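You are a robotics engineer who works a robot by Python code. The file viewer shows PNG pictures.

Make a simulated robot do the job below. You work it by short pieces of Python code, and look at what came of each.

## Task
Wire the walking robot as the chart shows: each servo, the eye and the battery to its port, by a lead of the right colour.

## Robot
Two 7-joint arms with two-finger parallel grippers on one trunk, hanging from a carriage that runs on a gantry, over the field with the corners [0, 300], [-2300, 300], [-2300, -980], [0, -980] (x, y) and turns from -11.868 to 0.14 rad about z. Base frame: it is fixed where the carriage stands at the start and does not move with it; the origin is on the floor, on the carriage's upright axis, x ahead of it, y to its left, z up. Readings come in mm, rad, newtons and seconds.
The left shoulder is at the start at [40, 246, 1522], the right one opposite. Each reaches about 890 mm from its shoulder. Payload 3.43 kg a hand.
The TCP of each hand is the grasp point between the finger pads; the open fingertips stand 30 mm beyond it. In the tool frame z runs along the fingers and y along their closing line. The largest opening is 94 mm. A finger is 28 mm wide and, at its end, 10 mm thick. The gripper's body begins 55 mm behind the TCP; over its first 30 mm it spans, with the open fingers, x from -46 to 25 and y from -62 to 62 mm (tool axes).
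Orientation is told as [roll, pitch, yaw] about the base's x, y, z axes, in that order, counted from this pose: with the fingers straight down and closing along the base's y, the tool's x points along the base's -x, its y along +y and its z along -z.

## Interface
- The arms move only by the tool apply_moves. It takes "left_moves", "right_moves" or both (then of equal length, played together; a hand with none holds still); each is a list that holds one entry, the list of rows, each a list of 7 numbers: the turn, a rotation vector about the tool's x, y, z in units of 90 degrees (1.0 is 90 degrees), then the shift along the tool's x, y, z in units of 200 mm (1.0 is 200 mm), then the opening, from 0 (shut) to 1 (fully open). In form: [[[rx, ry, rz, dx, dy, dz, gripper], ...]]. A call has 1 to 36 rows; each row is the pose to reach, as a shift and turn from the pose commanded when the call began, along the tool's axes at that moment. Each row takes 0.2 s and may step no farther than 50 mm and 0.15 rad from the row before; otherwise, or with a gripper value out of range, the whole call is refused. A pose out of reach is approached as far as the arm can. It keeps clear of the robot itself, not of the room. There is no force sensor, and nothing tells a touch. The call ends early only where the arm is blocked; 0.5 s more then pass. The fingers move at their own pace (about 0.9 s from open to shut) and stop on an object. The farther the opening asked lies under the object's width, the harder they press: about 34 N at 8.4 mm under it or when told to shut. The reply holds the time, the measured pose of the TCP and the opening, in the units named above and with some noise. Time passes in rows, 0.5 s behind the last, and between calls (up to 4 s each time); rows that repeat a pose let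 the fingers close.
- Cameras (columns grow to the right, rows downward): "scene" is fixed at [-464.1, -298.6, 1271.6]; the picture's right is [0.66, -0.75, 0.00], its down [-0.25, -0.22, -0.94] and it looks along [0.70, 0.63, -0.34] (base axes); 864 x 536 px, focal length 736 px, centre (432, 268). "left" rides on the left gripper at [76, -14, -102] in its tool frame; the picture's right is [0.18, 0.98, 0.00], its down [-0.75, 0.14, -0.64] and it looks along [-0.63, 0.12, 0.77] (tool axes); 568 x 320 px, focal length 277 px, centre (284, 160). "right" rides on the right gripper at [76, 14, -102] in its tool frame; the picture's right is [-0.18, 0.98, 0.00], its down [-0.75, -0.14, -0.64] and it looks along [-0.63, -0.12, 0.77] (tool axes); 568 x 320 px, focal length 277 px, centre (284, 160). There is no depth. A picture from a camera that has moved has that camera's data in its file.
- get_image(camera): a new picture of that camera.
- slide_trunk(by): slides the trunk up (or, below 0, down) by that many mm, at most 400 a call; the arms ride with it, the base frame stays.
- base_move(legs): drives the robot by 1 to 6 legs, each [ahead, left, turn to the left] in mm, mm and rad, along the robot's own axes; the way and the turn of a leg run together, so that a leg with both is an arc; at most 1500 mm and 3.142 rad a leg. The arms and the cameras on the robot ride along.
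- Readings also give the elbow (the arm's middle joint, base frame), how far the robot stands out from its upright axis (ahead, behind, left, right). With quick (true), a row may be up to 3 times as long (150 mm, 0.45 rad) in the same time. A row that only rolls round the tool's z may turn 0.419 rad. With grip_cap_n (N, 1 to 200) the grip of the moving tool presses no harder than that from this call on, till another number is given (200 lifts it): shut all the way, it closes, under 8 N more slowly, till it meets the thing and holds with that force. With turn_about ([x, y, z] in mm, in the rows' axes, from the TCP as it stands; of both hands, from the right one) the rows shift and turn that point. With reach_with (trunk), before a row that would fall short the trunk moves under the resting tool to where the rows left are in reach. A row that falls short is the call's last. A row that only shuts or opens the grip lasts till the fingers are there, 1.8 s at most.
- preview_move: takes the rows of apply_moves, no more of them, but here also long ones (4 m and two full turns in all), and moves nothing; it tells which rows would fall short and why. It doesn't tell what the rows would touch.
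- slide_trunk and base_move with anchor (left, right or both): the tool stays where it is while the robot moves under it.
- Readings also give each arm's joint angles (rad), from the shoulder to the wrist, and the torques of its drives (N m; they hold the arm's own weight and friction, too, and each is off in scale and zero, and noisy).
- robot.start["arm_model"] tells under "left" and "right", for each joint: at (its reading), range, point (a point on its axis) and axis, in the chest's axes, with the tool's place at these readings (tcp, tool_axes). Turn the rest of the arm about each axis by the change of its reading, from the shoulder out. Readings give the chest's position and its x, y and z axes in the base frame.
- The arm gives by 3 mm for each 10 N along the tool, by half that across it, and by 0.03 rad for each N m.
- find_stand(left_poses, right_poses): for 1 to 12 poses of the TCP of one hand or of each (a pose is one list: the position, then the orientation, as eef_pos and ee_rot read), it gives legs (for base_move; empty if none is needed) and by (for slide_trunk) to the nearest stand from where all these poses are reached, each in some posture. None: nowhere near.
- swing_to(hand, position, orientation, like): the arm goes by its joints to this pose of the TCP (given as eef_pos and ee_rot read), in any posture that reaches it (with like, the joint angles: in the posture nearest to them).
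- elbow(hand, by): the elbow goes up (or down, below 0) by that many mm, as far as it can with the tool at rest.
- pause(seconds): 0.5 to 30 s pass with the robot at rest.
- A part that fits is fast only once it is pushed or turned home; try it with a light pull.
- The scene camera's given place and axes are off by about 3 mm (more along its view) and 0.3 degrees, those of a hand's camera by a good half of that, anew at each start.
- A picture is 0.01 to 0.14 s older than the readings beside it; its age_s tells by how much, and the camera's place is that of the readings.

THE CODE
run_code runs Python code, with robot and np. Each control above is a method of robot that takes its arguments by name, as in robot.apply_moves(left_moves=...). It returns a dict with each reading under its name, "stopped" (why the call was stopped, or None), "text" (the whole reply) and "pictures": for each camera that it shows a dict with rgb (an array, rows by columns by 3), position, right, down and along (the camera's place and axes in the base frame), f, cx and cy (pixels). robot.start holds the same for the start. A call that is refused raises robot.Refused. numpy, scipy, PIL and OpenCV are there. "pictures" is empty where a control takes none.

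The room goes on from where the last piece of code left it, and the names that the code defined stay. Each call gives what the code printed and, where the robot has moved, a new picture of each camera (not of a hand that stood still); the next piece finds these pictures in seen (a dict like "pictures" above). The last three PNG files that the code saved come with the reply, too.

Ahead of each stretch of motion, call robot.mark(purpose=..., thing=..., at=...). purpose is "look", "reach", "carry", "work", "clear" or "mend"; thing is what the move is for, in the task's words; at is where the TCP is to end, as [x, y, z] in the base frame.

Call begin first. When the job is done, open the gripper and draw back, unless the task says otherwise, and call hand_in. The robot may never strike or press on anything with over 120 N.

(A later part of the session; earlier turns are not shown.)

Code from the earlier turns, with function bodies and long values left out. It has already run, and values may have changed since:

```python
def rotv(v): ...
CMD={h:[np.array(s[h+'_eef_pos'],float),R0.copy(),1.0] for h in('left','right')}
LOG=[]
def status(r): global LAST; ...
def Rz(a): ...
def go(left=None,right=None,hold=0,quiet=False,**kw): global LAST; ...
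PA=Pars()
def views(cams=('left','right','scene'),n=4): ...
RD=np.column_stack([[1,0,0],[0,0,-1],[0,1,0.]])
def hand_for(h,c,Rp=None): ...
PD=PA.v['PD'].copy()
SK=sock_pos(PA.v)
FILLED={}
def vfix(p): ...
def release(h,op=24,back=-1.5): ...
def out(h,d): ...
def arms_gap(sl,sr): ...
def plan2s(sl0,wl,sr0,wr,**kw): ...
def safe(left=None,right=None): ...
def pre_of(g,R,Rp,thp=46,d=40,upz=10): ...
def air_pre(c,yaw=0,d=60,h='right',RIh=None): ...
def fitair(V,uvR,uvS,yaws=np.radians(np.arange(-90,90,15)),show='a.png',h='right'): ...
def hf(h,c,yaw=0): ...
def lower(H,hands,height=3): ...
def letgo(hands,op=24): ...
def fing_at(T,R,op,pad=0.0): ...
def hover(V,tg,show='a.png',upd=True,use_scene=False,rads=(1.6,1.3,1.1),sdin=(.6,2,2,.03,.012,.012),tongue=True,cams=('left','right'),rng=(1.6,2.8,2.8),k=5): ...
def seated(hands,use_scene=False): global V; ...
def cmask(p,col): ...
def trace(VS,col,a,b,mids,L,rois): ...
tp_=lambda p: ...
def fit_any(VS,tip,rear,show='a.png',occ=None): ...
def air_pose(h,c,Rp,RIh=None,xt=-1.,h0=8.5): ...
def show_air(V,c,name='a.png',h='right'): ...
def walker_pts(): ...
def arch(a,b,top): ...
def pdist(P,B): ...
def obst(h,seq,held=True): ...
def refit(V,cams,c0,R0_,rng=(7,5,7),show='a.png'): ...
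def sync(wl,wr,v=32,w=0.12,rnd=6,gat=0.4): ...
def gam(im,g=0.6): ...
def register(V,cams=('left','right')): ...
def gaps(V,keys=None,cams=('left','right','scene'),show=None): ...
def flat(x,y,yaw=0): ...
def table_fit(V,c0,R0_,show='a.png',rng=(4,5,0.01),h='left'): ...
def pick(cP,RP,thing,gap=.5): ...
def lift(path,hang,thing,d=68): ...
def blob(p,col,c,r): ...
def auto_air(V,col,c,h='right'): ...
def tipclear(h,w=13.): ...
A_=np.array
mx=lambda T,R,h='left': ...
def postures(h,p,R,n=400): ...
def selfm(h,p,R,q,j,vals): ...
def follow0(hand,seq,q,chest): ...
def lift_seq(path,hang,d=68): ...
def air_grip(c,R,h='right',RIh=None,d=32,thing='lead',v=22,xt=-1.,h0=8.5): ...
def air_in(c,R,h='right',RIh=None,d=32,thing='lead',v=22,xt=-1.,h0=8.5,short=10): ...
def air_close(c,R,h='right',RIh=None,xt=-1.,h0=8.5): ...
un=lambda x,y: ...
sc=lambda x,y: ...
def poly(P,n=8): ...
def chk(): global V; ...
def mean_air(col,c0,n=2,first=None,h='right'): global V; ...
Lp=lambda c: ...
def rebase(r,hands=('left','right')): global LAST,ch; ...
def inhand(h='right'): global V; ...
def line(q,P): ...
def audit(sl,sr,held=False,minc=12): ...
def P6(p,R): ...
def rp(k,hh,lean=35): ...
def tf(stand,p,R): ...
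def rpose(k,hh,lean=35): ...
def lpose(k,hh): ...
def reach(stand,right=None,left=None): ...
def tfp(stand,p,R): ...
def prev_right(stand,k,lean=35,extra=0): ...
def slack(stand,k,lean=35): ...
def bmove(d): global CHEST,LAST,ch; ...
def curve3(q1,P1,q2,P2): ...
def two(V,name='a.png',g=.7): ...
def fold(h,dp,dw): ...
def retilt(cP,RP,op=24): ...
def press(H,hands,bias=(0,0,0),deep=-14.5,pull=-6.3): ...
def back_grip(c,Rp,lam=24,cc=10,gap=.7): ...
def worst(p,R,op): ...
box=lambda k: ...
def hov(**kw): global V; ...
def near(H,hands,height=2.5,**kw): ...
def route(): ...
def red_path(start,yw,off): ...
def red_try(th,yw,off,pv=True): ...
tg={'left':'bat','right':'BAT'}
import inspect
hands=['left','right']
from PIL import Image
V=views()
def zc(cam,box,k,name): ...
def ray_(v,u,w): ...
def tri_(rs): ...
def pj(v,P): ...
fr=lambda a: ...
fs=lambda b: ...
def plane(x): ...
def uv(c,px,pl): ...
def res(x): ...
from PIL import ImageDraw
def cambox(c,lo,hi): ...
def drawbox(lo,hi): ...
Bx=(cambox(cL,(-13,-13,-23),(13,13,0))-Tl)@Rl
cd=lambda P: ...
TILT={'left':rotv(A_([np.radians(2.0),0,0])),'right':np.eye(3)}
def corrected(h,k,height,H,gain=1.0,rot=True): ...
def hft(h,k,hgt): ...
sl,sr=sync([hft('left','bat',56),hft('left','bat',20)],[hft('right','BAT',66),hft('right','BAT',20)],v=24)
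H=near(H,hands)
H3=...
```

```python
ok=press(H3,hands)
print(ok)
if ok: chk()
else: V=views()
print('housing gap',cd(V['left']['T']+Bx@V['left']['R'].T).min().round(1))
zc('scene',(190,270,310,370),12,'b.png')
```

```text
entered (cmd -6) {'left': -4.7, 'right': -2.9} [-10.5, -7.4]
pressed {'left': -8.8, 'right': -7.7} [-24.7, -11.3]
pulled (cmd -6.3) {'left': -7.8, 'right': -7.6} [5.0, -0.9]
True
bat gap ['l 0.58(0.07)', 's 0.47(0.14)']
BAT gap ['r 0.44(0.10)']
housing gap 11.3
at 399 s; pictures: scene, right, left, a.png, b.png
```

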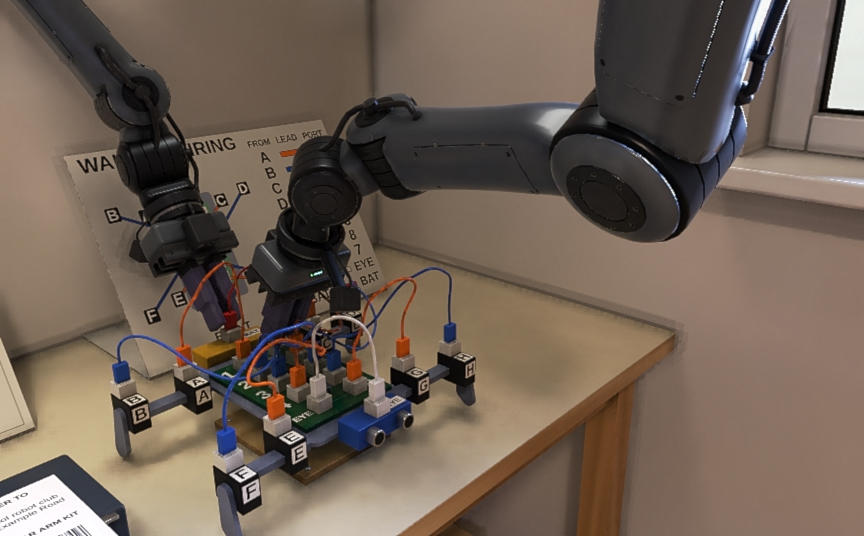

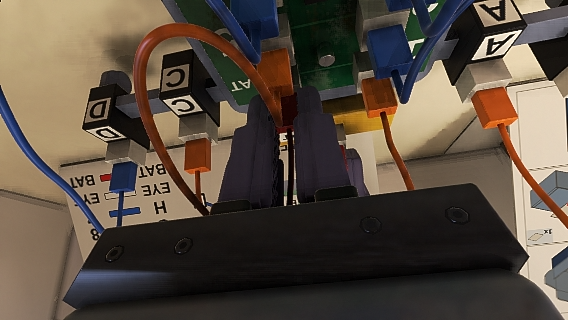

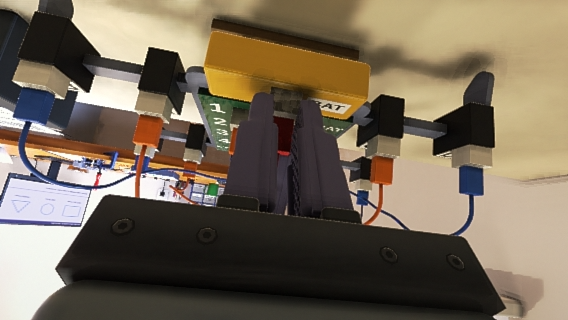

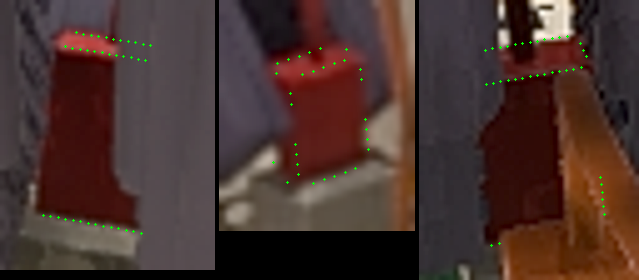

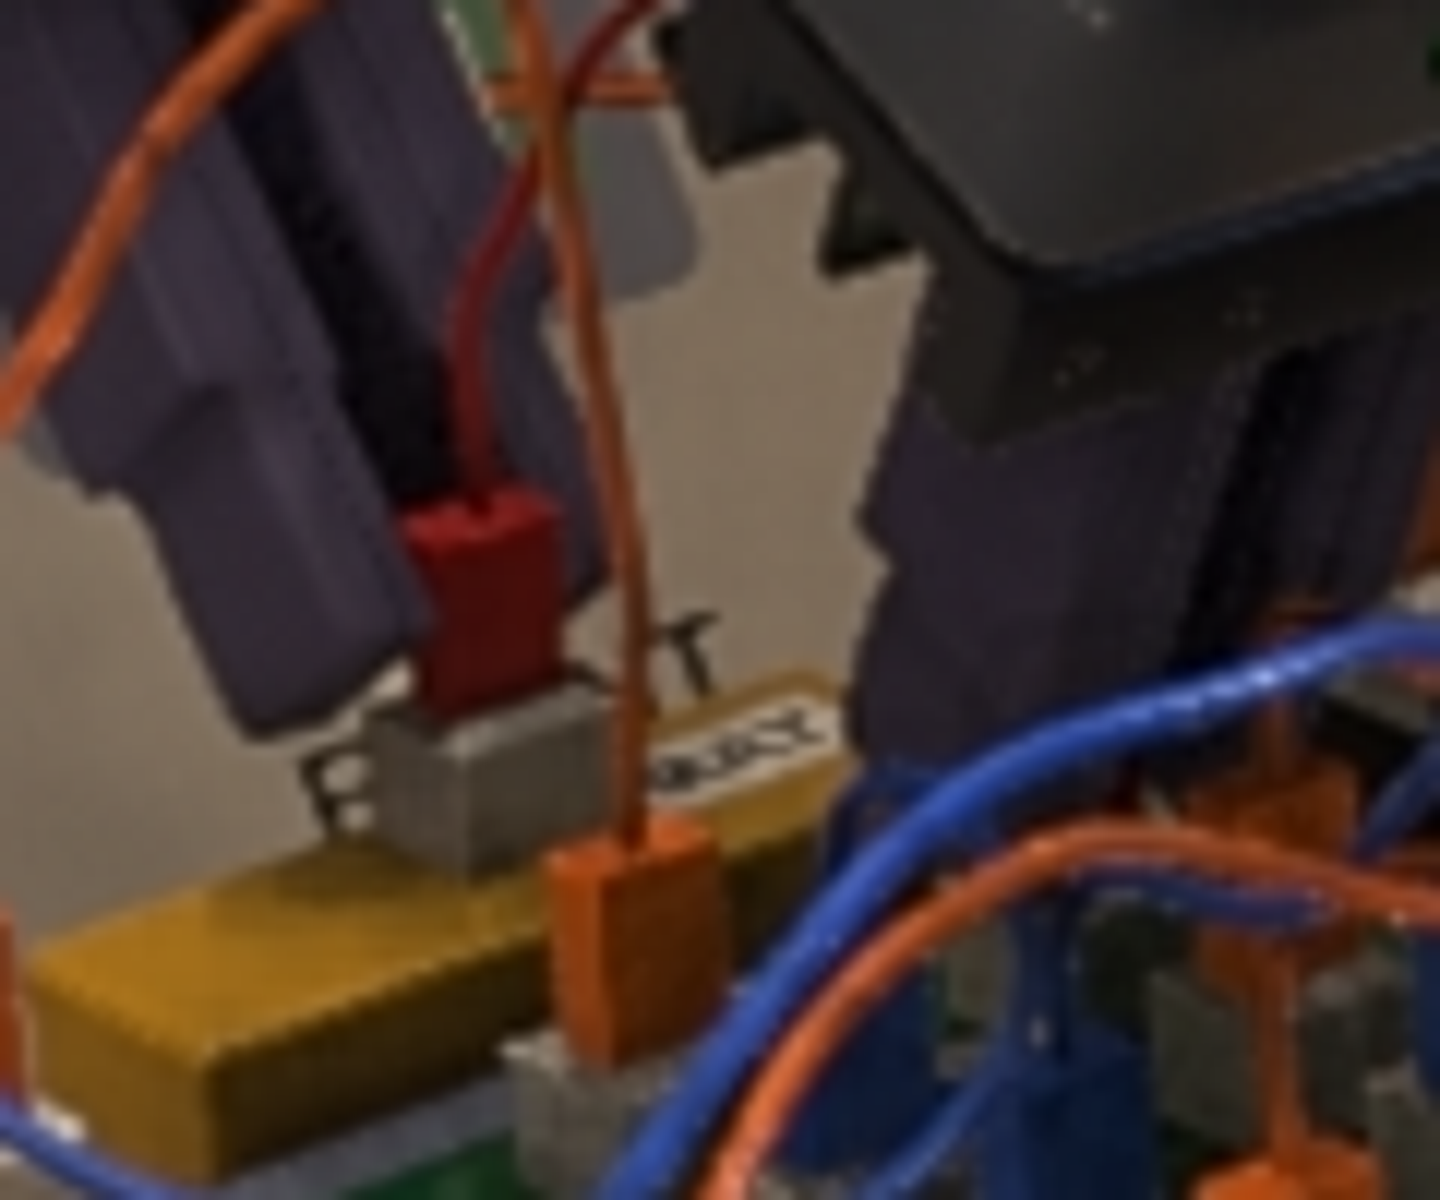

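```python
Fs={k:FILLED.pop(k) for k in('bat','BAT')}
H4=hover(V,tg,show='a.png',upd=False,use_scene=True,tongue=False,rng=(.8,1.2,1.2),k=6,sdin=(.5,.8,.8,.03,.012,.012))
FILLED.update(Fs)
status(LAST)
gaps(V,['A','C','1','5','B','D'])
im=Image.fromarray(V['left']['rgb']).crop((250,75,330,165)).rotate(180).resize((960,1080),Image.BICUBIC).point(lambda v:int(255*(v/255)**.6)); im.save('b.png')
```

```text
fit [(542, 0.27), (740, 0.26), (38, 0.14)] d [array([ 0.7,  1.5, -0.6, -0.9,  0.9, -0.9]), array([ 0.4,  0.8, -0.4, -4.3, -0.4, -0.8])]
left bat tip-slot [ 0.08 -0.87 -7.47] tilt [-0.6 -0.1  0.7] inhand change [-0.02 -0.38  0.35] [-2.8 -0.5  0.2] sd [0.06 0.09 0.27]
right BAT tip-slot [ 0.22  0.16 -7.48] tilt [ 0.   0.3 -0.6] inhand change [0.23 0.01 0.14] [ 0.6 -0.   0.3] sd [0.12 0.33 0.57]
l [-34.4 429.6 935.1] err [ 1.5 -3.4 -0.9] [ 4. -5.  0.] op 12.8 q [ 1.05  1.48 -2.07  1.81 -0.46  0.41  0.22]
r [-10.1 332.6 936.9] err [ 0.  -2.2 -0.5] [ 2. -4.  7.] op 13.1 q [ 0.63 -0.24 -1.47  1.2  -0.81 -0.74  0.86]
t 398.8 chest [-261.9, 44.0, 1439.7]
A gap ['l 0.17(0.06)', 'r 0.28(0.07)', 's 0.05(0.14)']
C gap ['l 0.26(0.06)', 'r 0.25(0.08)', 's 0.54(0.23)']
1 gap ['r 0.14(0.09)', 's 0.14(0.14)']
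5 gap ['r 0.51(0.11)', 's 0.30(0.17)']
B gap ['l 0.25(0.05)', 's -0.04(0.12)']
D gap ['l 0.26(0.06)', 'r 0.21(0.08)']
at 399 s; pictures: a.png, b.png
```

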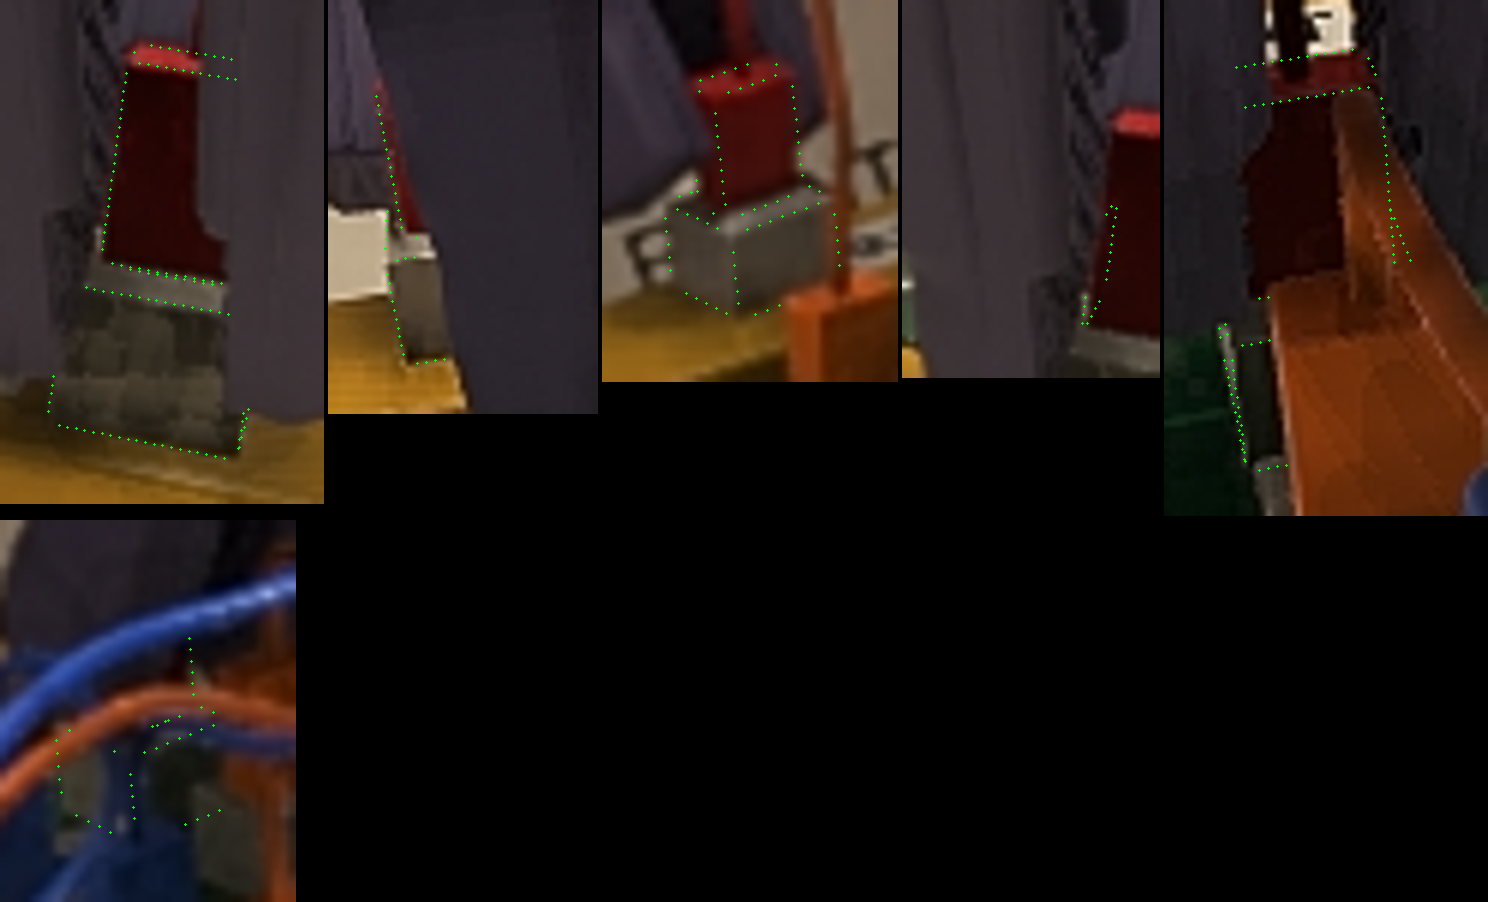

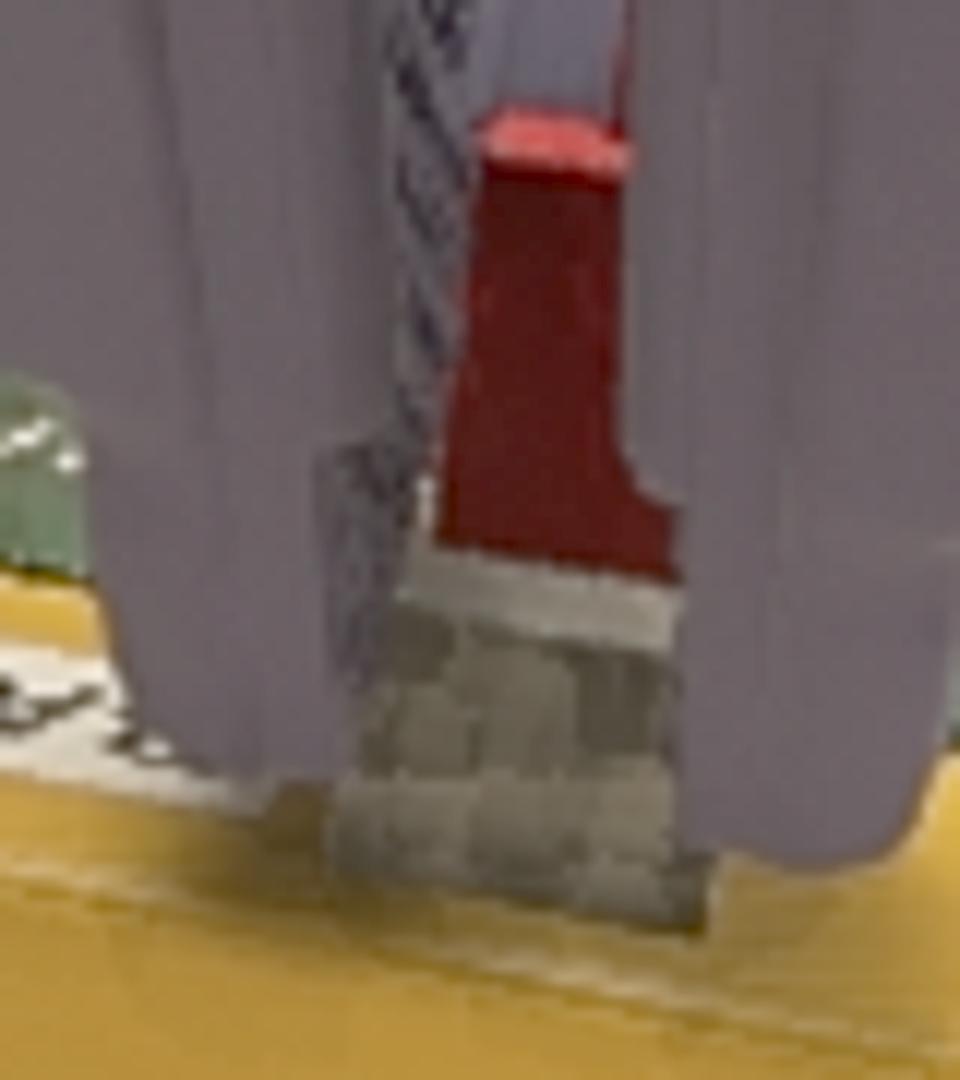

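```python
up=lambda h,d,g=None:(CMD[h][0]+A_(d,float),CMD[h][1],g)
C0={h:list(CMD[h]) for h in CMD}
for h in hands: CMD[h]=[CMD[h][0]+[0,0,-1.6],CMD[h][1],23/94]
try:
    sl,sr=sync([up('left',[0,8,22]),up('left',[0,20,52])],[up('right',[0,-3,22]),up('right',[0,-14,52])],v=20)
    audit(sl,sr,False,minc=-10)
    print([round(float(cd(p+Bx@R.T).min())) for p,R,g in sl])
finally:
    for h in hands: CMD[h]=C0[h]
```

```text
left 5 True margin 0.56 j3 {'wallx': 473, 'wally': 18, 'sill': 550, 'chart': -2, 'table': 92, 'walker': 1}
left walker [ 2 11 26 37 43]
right 5 True margin 0.15 j2 {'wallx': 416, 'wally': 349, 'sill': 351, 'chart': 190, 'table': 92, 'walker': -1}
right walker [ 4  9 21 30 35]
right white [ 0  1  8 18 23]
right F3 [20 26 35 42 45]
right G8 [ 6 11 17 23 28]
right H7 [24 29 35 41 45]
right B2 [23 24 31 33 34]
right A1 [19 23 25 27 29]
right C5 [ 6  8 14 14 15]
hands gap [46 55 65 73 76] 
plug dist [69 77 86 93 97]
both: every row is in reach
arms gap [57 65 75 83 86]
[9, 11, 14, 15, 16]
at 399 s; pictures: scene
```

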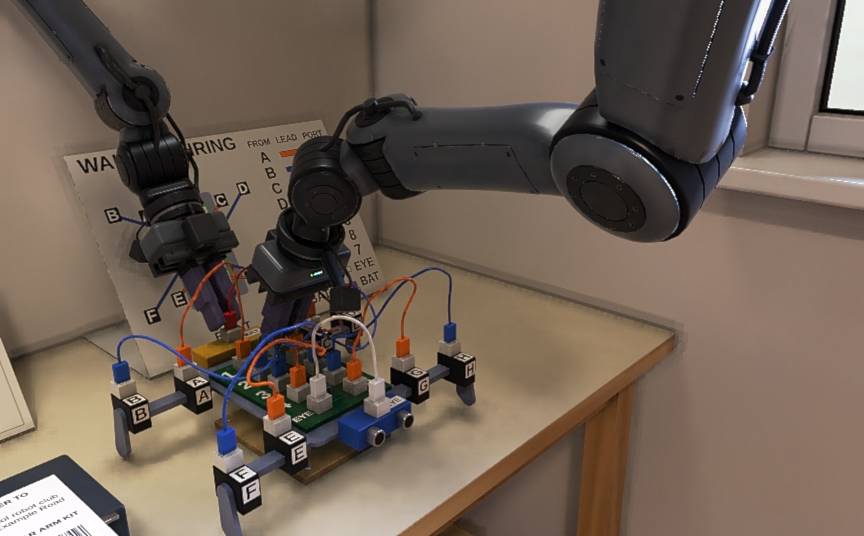

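```python
robot.mark(purpose='clear',thing='red lead',at=(CMD['left'][0]+[0,20,50]).tolist())
r=go(**{h:[(CMD[h][0]+[0,0,-1.6],CMD[h][1],23/94)] for h in hands},hold=1,quiet=True)
assert all(r[h+'_opening']>18 for h in hands),(r['left_opening'],r['right_opening'])
sl,sr=sync([up('left',[0,8,22]),up('left',[0,20,52])],[up('right',[0,-3,22]),up('right',[0,-14,52])],v=20)
r=go(left=sl,right=sr)
V=views(); gaps(V,show='a.png'); two(V,'b.png')
```

```text
l [-34.6 453.  984.9] err [ 1.3 -0.  -1.5] [ 1.  2. -0.] op 22.8 q [ 1.12  1.61 -1.98  1.88 -0.65  0.45  0.18]
r [-10.8 318.4 987.6] err [-0.7 -2.4 -0.2] [ 2. -4.  7.] op 22.7 q [ 0.65 -0.21 -1.39  1.37 -1.01 -0.83  1.01]
t 401.3 chest [-262.4, 45.0, 1440.3]
EYE gap ['s 1.34(0.14)']
eye gap ['s 0.17(0.16)']
4 gap ['s 0.18(0.14)']
E gap ['l 0.56(0.14)', 's 0.27(0.13)']
3 gap ['s 0.20(0.16)']
F gap ['l 0.63(0.14)', 's 0.27(0.13)']
8 gap ['l 0.14(0.20)', 's 0.16(0.15)']
G gap ['s -0.02(0.15)']
7 gap ['l 0.69(0.21)', 's 0.31(0.15)']
H gap ['l 1.92(0.34)', 's 0.25(0.16)']
6 gap ['l 0.50(0.18)', 's 0.26(0.19)']
D gap ['l 0.30(0.09)', 'r 0.14(0.12)', 's 0.30(0.17)']
2 gap ['r 1.16(0.17)', 's -0.30(0.17)']
B gap ['l 0.46(0.08)', 'r 0.13(0.10)', 's -0.05(0.12)']
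1 gap ['l 0.51(0.13)', 'r 0.14(0.14)', 's 0.14(0.14)']
A gap ['l 0.20(0.09)', 'r 0.19(0.12)', 's 0.07(0.14)']
5 gap ['l 0.23(0.13)', 'r 0.48(0.17)', 's 0.12(0.16)']
C gap ['l 0.47(0.10)', 'r 0.39(0.13)', 's 0.24(0.16)']
bat gap ['l 0.85(0.10)', 's 0.45(0.14)']
BAT gap ['l 0.36(0.11)', 'r 0.69(0.15)', 's 0.18(0.17)']
at 401 s; pictures: scene, right, left, a.png, b.png
```

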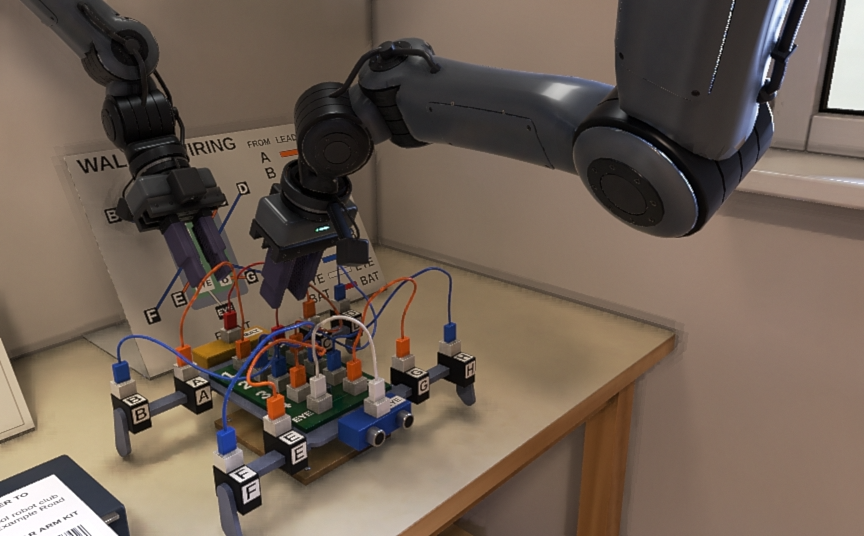

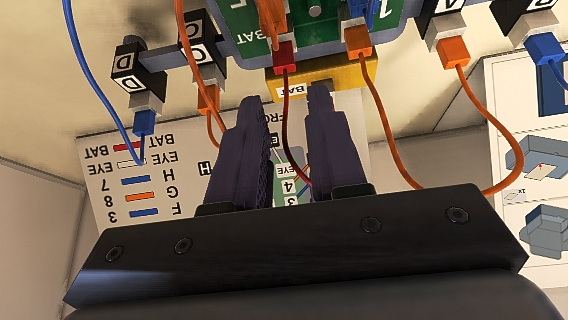

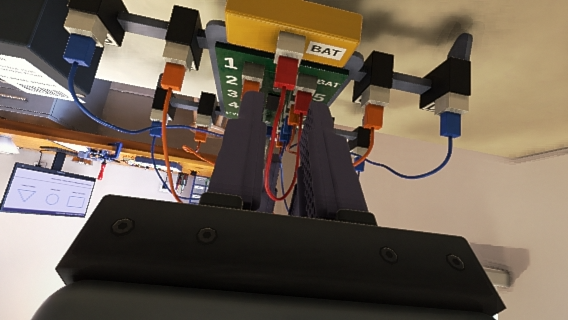

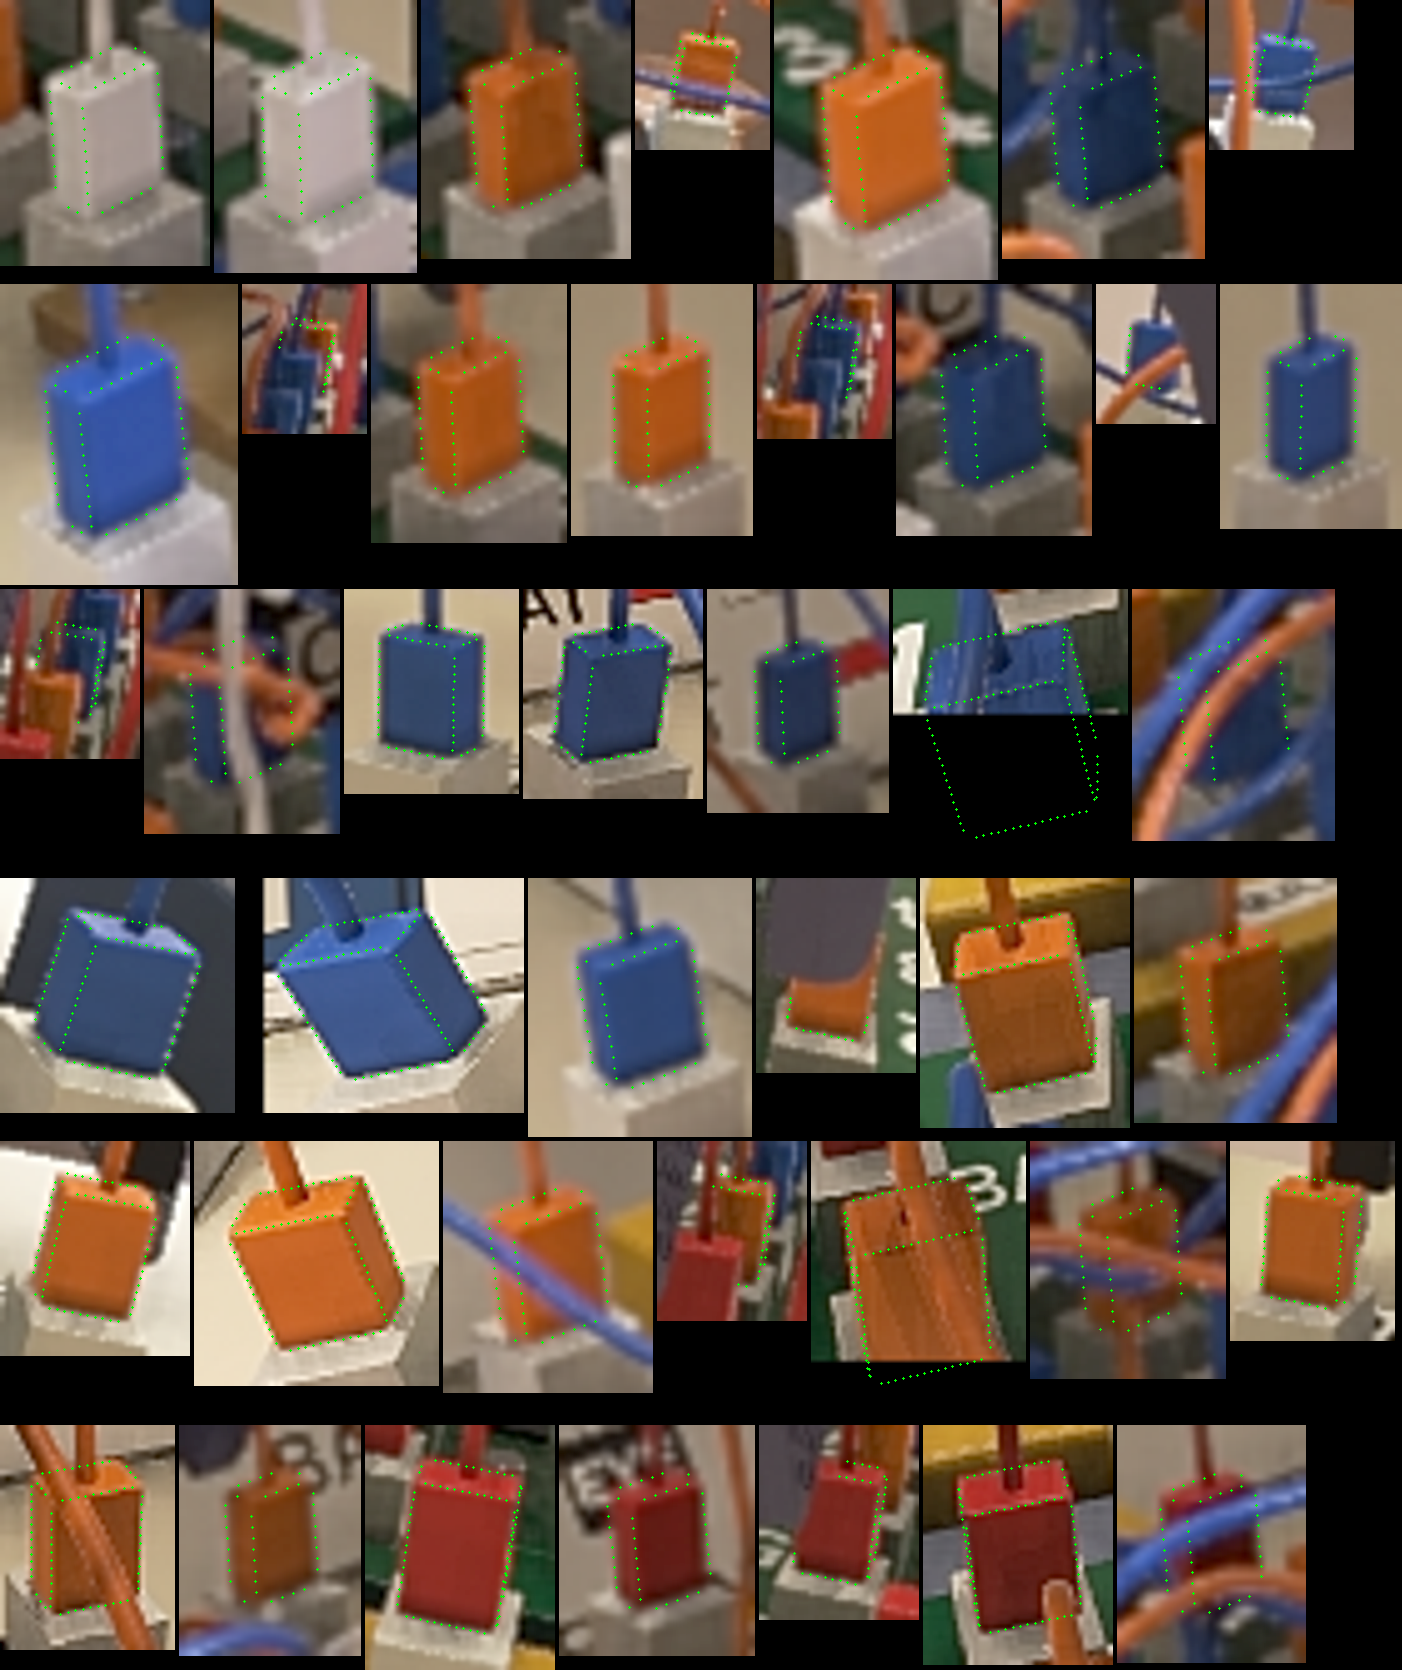

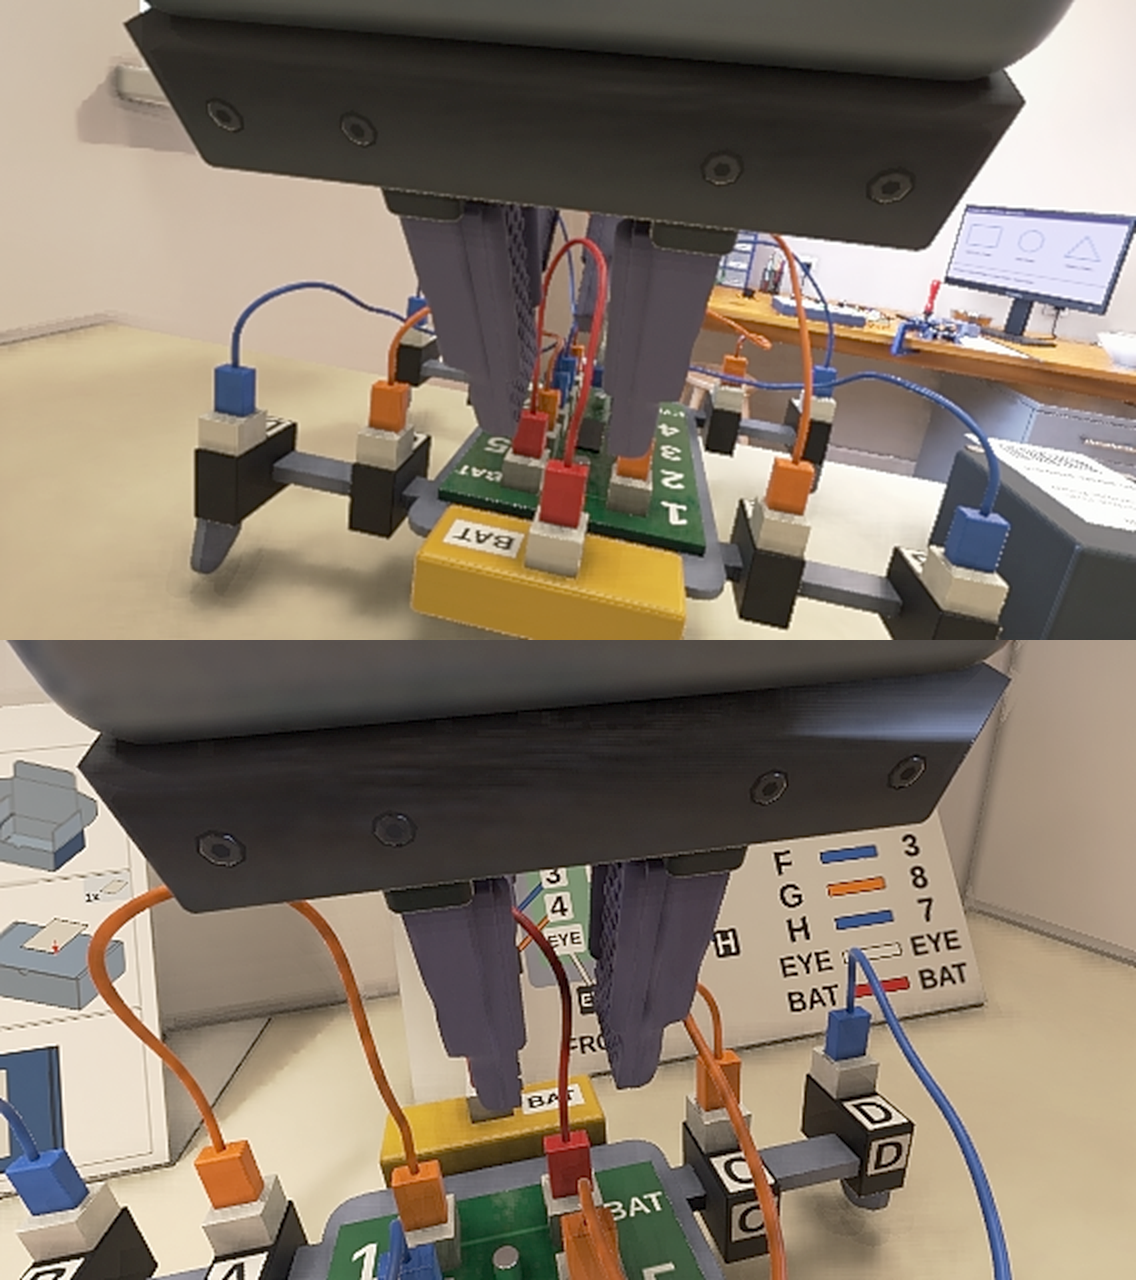

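```python
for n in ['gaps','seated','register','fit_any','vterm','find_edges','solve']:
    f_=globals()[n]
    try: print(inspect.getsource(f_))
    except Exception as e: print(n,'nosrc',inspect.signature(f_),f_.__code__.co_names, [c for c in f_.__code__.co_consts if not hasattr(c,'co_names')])
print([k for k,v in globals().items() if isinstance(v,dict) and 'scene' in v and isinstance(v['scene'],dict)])
zc('scene',(280,350,400,430),12,'a.png')
```

```text
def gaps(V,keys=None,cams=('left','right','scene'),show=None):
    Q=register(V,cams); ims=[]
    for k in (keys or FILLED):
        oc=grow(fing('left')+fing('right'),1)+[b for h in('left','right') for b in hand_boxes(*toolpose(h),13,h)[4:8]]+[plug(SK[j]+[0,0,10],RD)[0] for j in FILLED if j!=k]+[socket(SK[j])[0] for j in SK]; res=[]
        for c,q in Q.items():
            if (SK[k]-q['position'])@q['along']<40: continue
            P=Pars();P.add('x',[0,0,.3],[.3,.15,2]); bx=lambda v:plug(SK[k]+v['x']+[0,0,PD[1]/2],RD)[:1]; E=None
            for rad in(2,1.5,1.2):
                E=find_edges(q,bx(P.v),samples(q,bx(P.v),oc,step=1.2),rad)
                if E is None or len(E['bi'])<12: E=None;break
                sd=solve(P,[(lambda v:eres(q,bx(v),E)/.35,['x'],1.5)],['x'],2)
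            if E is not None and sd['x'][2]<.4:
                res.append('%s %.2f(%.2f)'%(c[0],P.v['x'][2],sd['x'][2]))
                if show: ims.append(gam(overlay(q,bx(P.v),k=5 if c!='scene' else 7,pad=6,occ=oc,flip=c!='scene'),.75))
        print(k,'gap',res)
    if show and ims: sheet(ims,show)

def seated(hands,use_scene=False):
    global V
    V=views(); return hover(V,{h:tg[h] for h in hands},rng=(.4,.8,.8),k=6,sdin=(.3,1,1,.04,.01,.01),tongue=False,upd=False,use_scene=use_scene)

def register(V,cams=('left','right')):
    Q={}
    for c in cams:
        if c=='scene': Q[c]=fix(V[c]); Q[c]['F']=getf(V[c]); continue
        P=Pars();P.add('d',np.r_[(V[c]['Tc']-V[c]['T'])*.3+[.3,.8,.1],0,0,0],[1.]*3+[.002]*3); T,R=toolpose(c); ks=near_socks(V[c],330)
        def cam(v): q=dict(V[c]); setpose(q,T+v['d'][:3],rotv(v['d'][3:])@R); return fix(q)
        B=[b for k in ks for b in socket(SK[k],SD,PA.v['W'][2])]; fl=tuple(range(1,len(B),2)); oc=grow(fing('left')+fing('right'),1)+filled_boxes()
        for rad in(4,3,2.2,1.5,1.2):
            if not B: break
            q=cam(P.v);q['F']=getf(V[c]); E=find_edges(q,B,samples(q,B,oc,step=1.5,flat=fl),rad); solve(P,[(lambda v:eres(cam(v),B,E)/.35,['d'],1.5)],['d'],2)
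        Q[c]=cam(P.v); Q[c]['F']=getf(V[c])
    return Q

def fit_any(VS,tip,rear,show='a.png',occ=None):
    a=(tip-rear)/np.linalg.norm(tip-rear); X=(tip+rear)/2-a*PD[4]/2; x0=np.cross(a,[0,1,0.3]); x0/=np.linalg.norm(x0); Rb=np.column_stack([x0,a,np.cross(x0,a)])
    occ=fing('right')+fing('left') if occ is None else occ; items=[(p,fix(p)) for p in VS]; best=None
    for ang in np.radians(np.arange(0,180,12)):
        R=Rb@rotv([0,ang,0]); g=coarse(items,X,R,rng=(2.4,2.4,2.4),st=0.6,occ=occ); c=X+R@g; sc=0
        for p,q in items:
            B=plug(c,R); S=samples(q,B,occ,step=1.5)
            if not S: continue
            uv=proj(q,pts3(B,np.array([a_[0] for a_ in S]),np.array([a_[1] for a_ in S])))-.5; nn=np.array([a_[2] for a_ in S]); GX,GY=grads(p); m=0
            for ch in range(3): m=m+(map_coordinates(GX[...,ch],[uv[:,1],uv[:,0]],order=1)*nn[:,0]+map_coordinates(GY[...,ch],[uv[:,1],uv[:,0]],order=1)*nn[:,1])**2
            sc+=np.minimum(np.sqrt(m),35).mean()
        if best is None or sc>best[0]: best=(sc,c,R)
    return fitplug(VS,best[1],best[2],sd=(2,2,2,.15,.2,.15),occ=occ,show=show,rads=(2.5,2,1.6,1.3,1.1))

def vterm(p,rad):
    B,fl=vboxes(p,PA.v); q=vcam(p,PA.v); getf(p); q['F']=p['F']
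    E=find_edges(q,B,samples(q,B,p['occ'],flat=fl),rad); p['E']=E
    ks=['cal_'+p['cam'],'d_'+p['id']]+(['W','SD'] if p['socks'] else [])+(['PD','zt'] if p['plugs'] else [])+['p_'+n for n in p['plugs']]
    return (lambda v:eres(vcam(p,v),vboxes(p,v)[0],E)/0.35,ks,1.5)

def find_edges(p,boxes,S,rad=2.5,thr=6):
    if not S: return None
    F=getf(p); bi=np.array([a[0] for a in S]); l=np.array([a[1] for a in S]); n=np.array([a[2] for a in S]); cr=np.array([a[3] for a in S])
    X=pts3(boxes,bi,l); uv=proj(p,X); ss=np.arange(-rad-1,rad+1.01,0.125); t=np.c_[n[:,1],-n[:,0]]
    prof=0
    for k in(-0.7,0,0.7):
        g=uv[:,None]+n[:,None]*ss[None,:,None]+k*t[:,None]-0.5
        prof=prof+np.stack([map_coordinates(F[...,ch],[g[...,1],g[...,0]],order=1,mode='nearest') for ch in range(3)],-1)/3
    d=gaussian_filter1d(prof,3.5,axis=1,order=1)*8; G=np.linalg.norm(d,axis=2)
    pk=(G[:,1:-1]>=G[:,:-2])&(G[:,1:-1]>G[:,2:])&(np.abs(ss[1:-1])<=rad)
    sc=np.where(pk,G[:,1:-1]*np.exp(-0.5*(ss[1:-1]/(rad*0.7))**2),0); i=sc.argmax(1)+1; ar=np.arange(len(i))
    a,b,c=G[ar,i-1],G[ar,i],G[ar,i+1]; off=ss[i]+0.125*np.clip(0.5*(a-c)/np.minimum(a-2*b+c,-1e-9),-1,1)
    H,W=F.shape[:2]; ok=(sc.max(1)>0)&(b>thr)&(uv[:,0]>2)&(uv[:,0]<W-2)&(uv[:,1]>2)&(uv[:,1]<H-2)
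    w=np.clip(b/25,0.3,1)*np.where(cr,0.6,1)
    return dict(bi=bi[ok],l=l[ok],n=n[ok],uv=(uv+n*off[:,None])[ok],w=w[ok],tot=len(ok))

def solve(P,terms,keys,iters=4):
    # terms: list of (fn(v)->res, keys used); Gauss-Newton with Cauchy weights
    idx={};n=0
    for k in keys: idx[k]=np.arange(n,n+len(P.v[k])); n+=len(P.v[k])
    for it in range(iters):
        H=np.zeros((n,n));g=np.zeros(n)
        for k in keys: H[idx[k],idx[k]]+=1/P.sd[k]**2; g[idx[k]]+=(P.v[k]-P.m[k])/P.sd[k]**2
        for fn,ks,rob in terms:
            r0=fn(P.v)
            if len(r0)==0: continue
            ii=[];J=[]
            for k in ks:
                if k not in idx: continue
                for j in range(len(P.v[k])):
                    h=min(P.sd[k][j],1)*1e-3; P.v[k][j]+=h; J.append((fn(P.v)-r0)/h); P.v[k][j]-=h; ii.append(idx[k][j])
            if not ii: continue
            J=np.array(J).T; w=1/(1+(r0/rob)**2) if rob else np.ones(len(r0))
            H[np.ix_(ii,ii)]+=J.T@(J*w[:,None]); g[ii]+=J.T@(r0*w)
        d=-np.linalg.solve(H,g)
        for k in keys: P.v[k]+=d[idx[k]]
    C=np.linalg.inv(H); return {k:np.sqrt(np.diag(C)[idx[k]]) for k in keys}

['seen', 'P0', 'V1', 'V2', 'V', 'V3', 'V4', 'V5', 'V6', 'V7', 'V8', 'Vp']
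at 401 s; pictures: a.png
```

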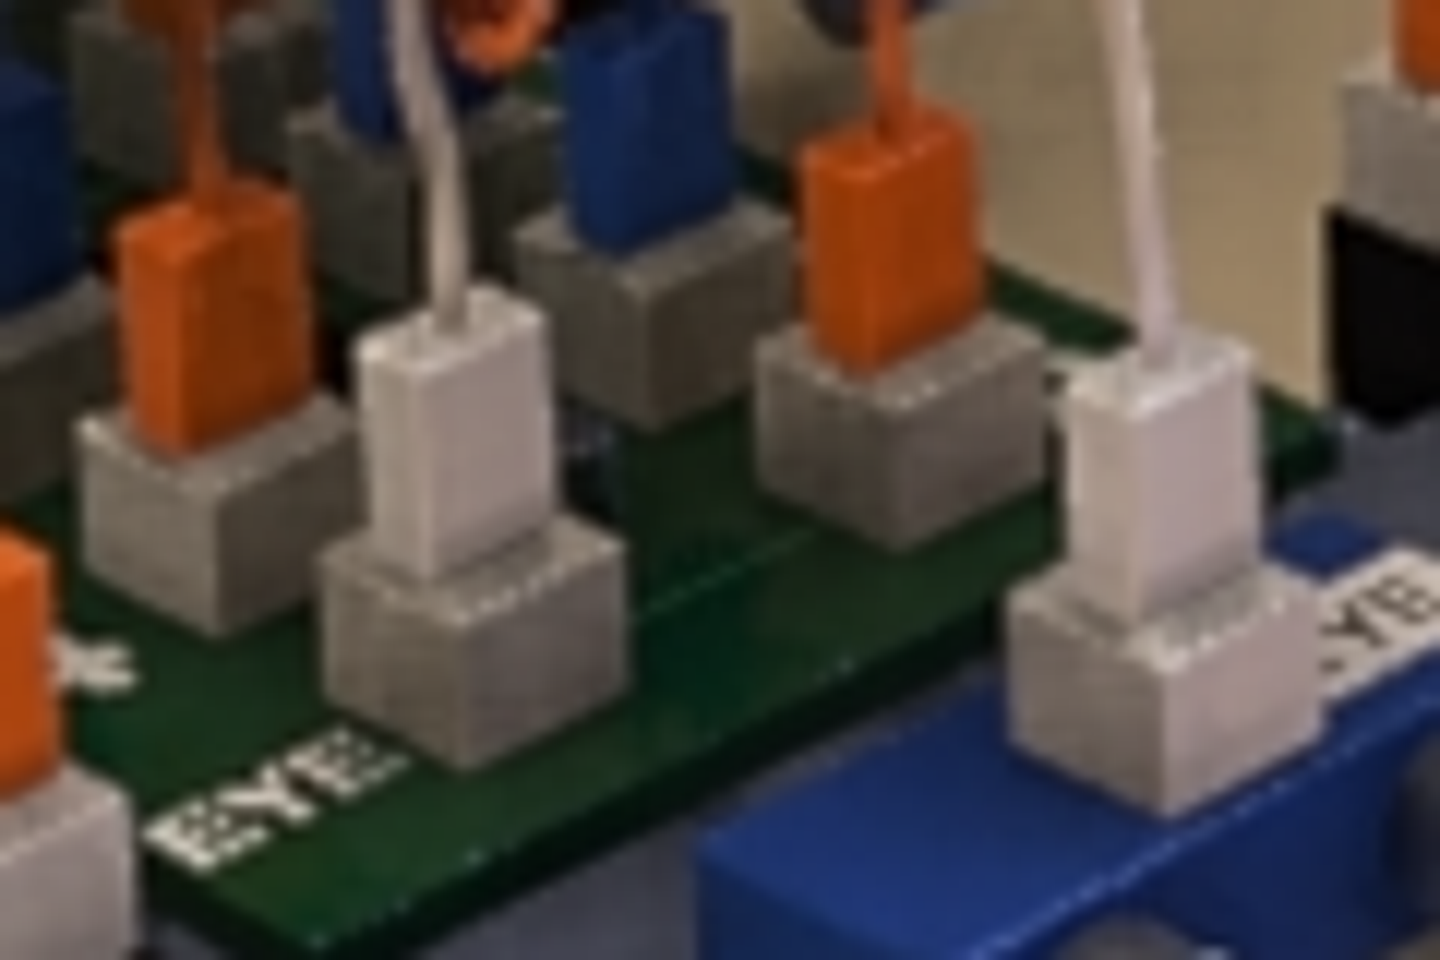

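```python
Vn=V
allv={}
for k,v in list(globals().items()):
    if isinstance(v,dict) and 'scene' in v and isinstance(v['scene'],dict) and 'rgb' in v['scene']: allv[k]=v['scene']
    elif isinstance(v,dict) and 'rgb' in v and v['rgb'].shape[1]==864: allv[k]=v
print(list(allv))
import glob,os
print([(f,os.path.getmtime(f)) for f in glob.glob('*.png')+glob.glob('*.npy')+glob.glob('*.pkl')])
ims=[Image.fromarray(p['rgb']).crop((285,360,345,425)).resize((360,390),Image.BICUBIC) for p in allv.values()]
W_=Image.new('RGB',(360*5,390*((len(ims)+4)//5)))
for i,(k,im) in enumerate(zip(allv,ims)):
    ImageDraw.Draw(im).text((4,4),k,fill=(0,255,0)); W_.paste(im,(360*(i%5),390*(i//5)))
W_.save('a.png')
print(type(LOG),len(LOG),str(LOG[-1])[:300])
```

```text
['seen', 'P0', 'sc0', 'V1', 'S1', 'V2', 'V', 'V3', 'V4', 'V5', 'V6', 'V7', 'V8', 'Vp', 'S_', 'cS', 'Vn']
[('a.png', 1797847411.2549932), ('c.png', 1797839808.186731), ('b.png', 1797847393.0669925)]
Traceback (most recent call last):
  File "code262", line 14, in <module>
    print(type(LOG),len(LOG),str(LOG[-1])[:300])
                                 ~~~^^^^
IndexError: list index out of range
at 401 s; pictures: a.png
```

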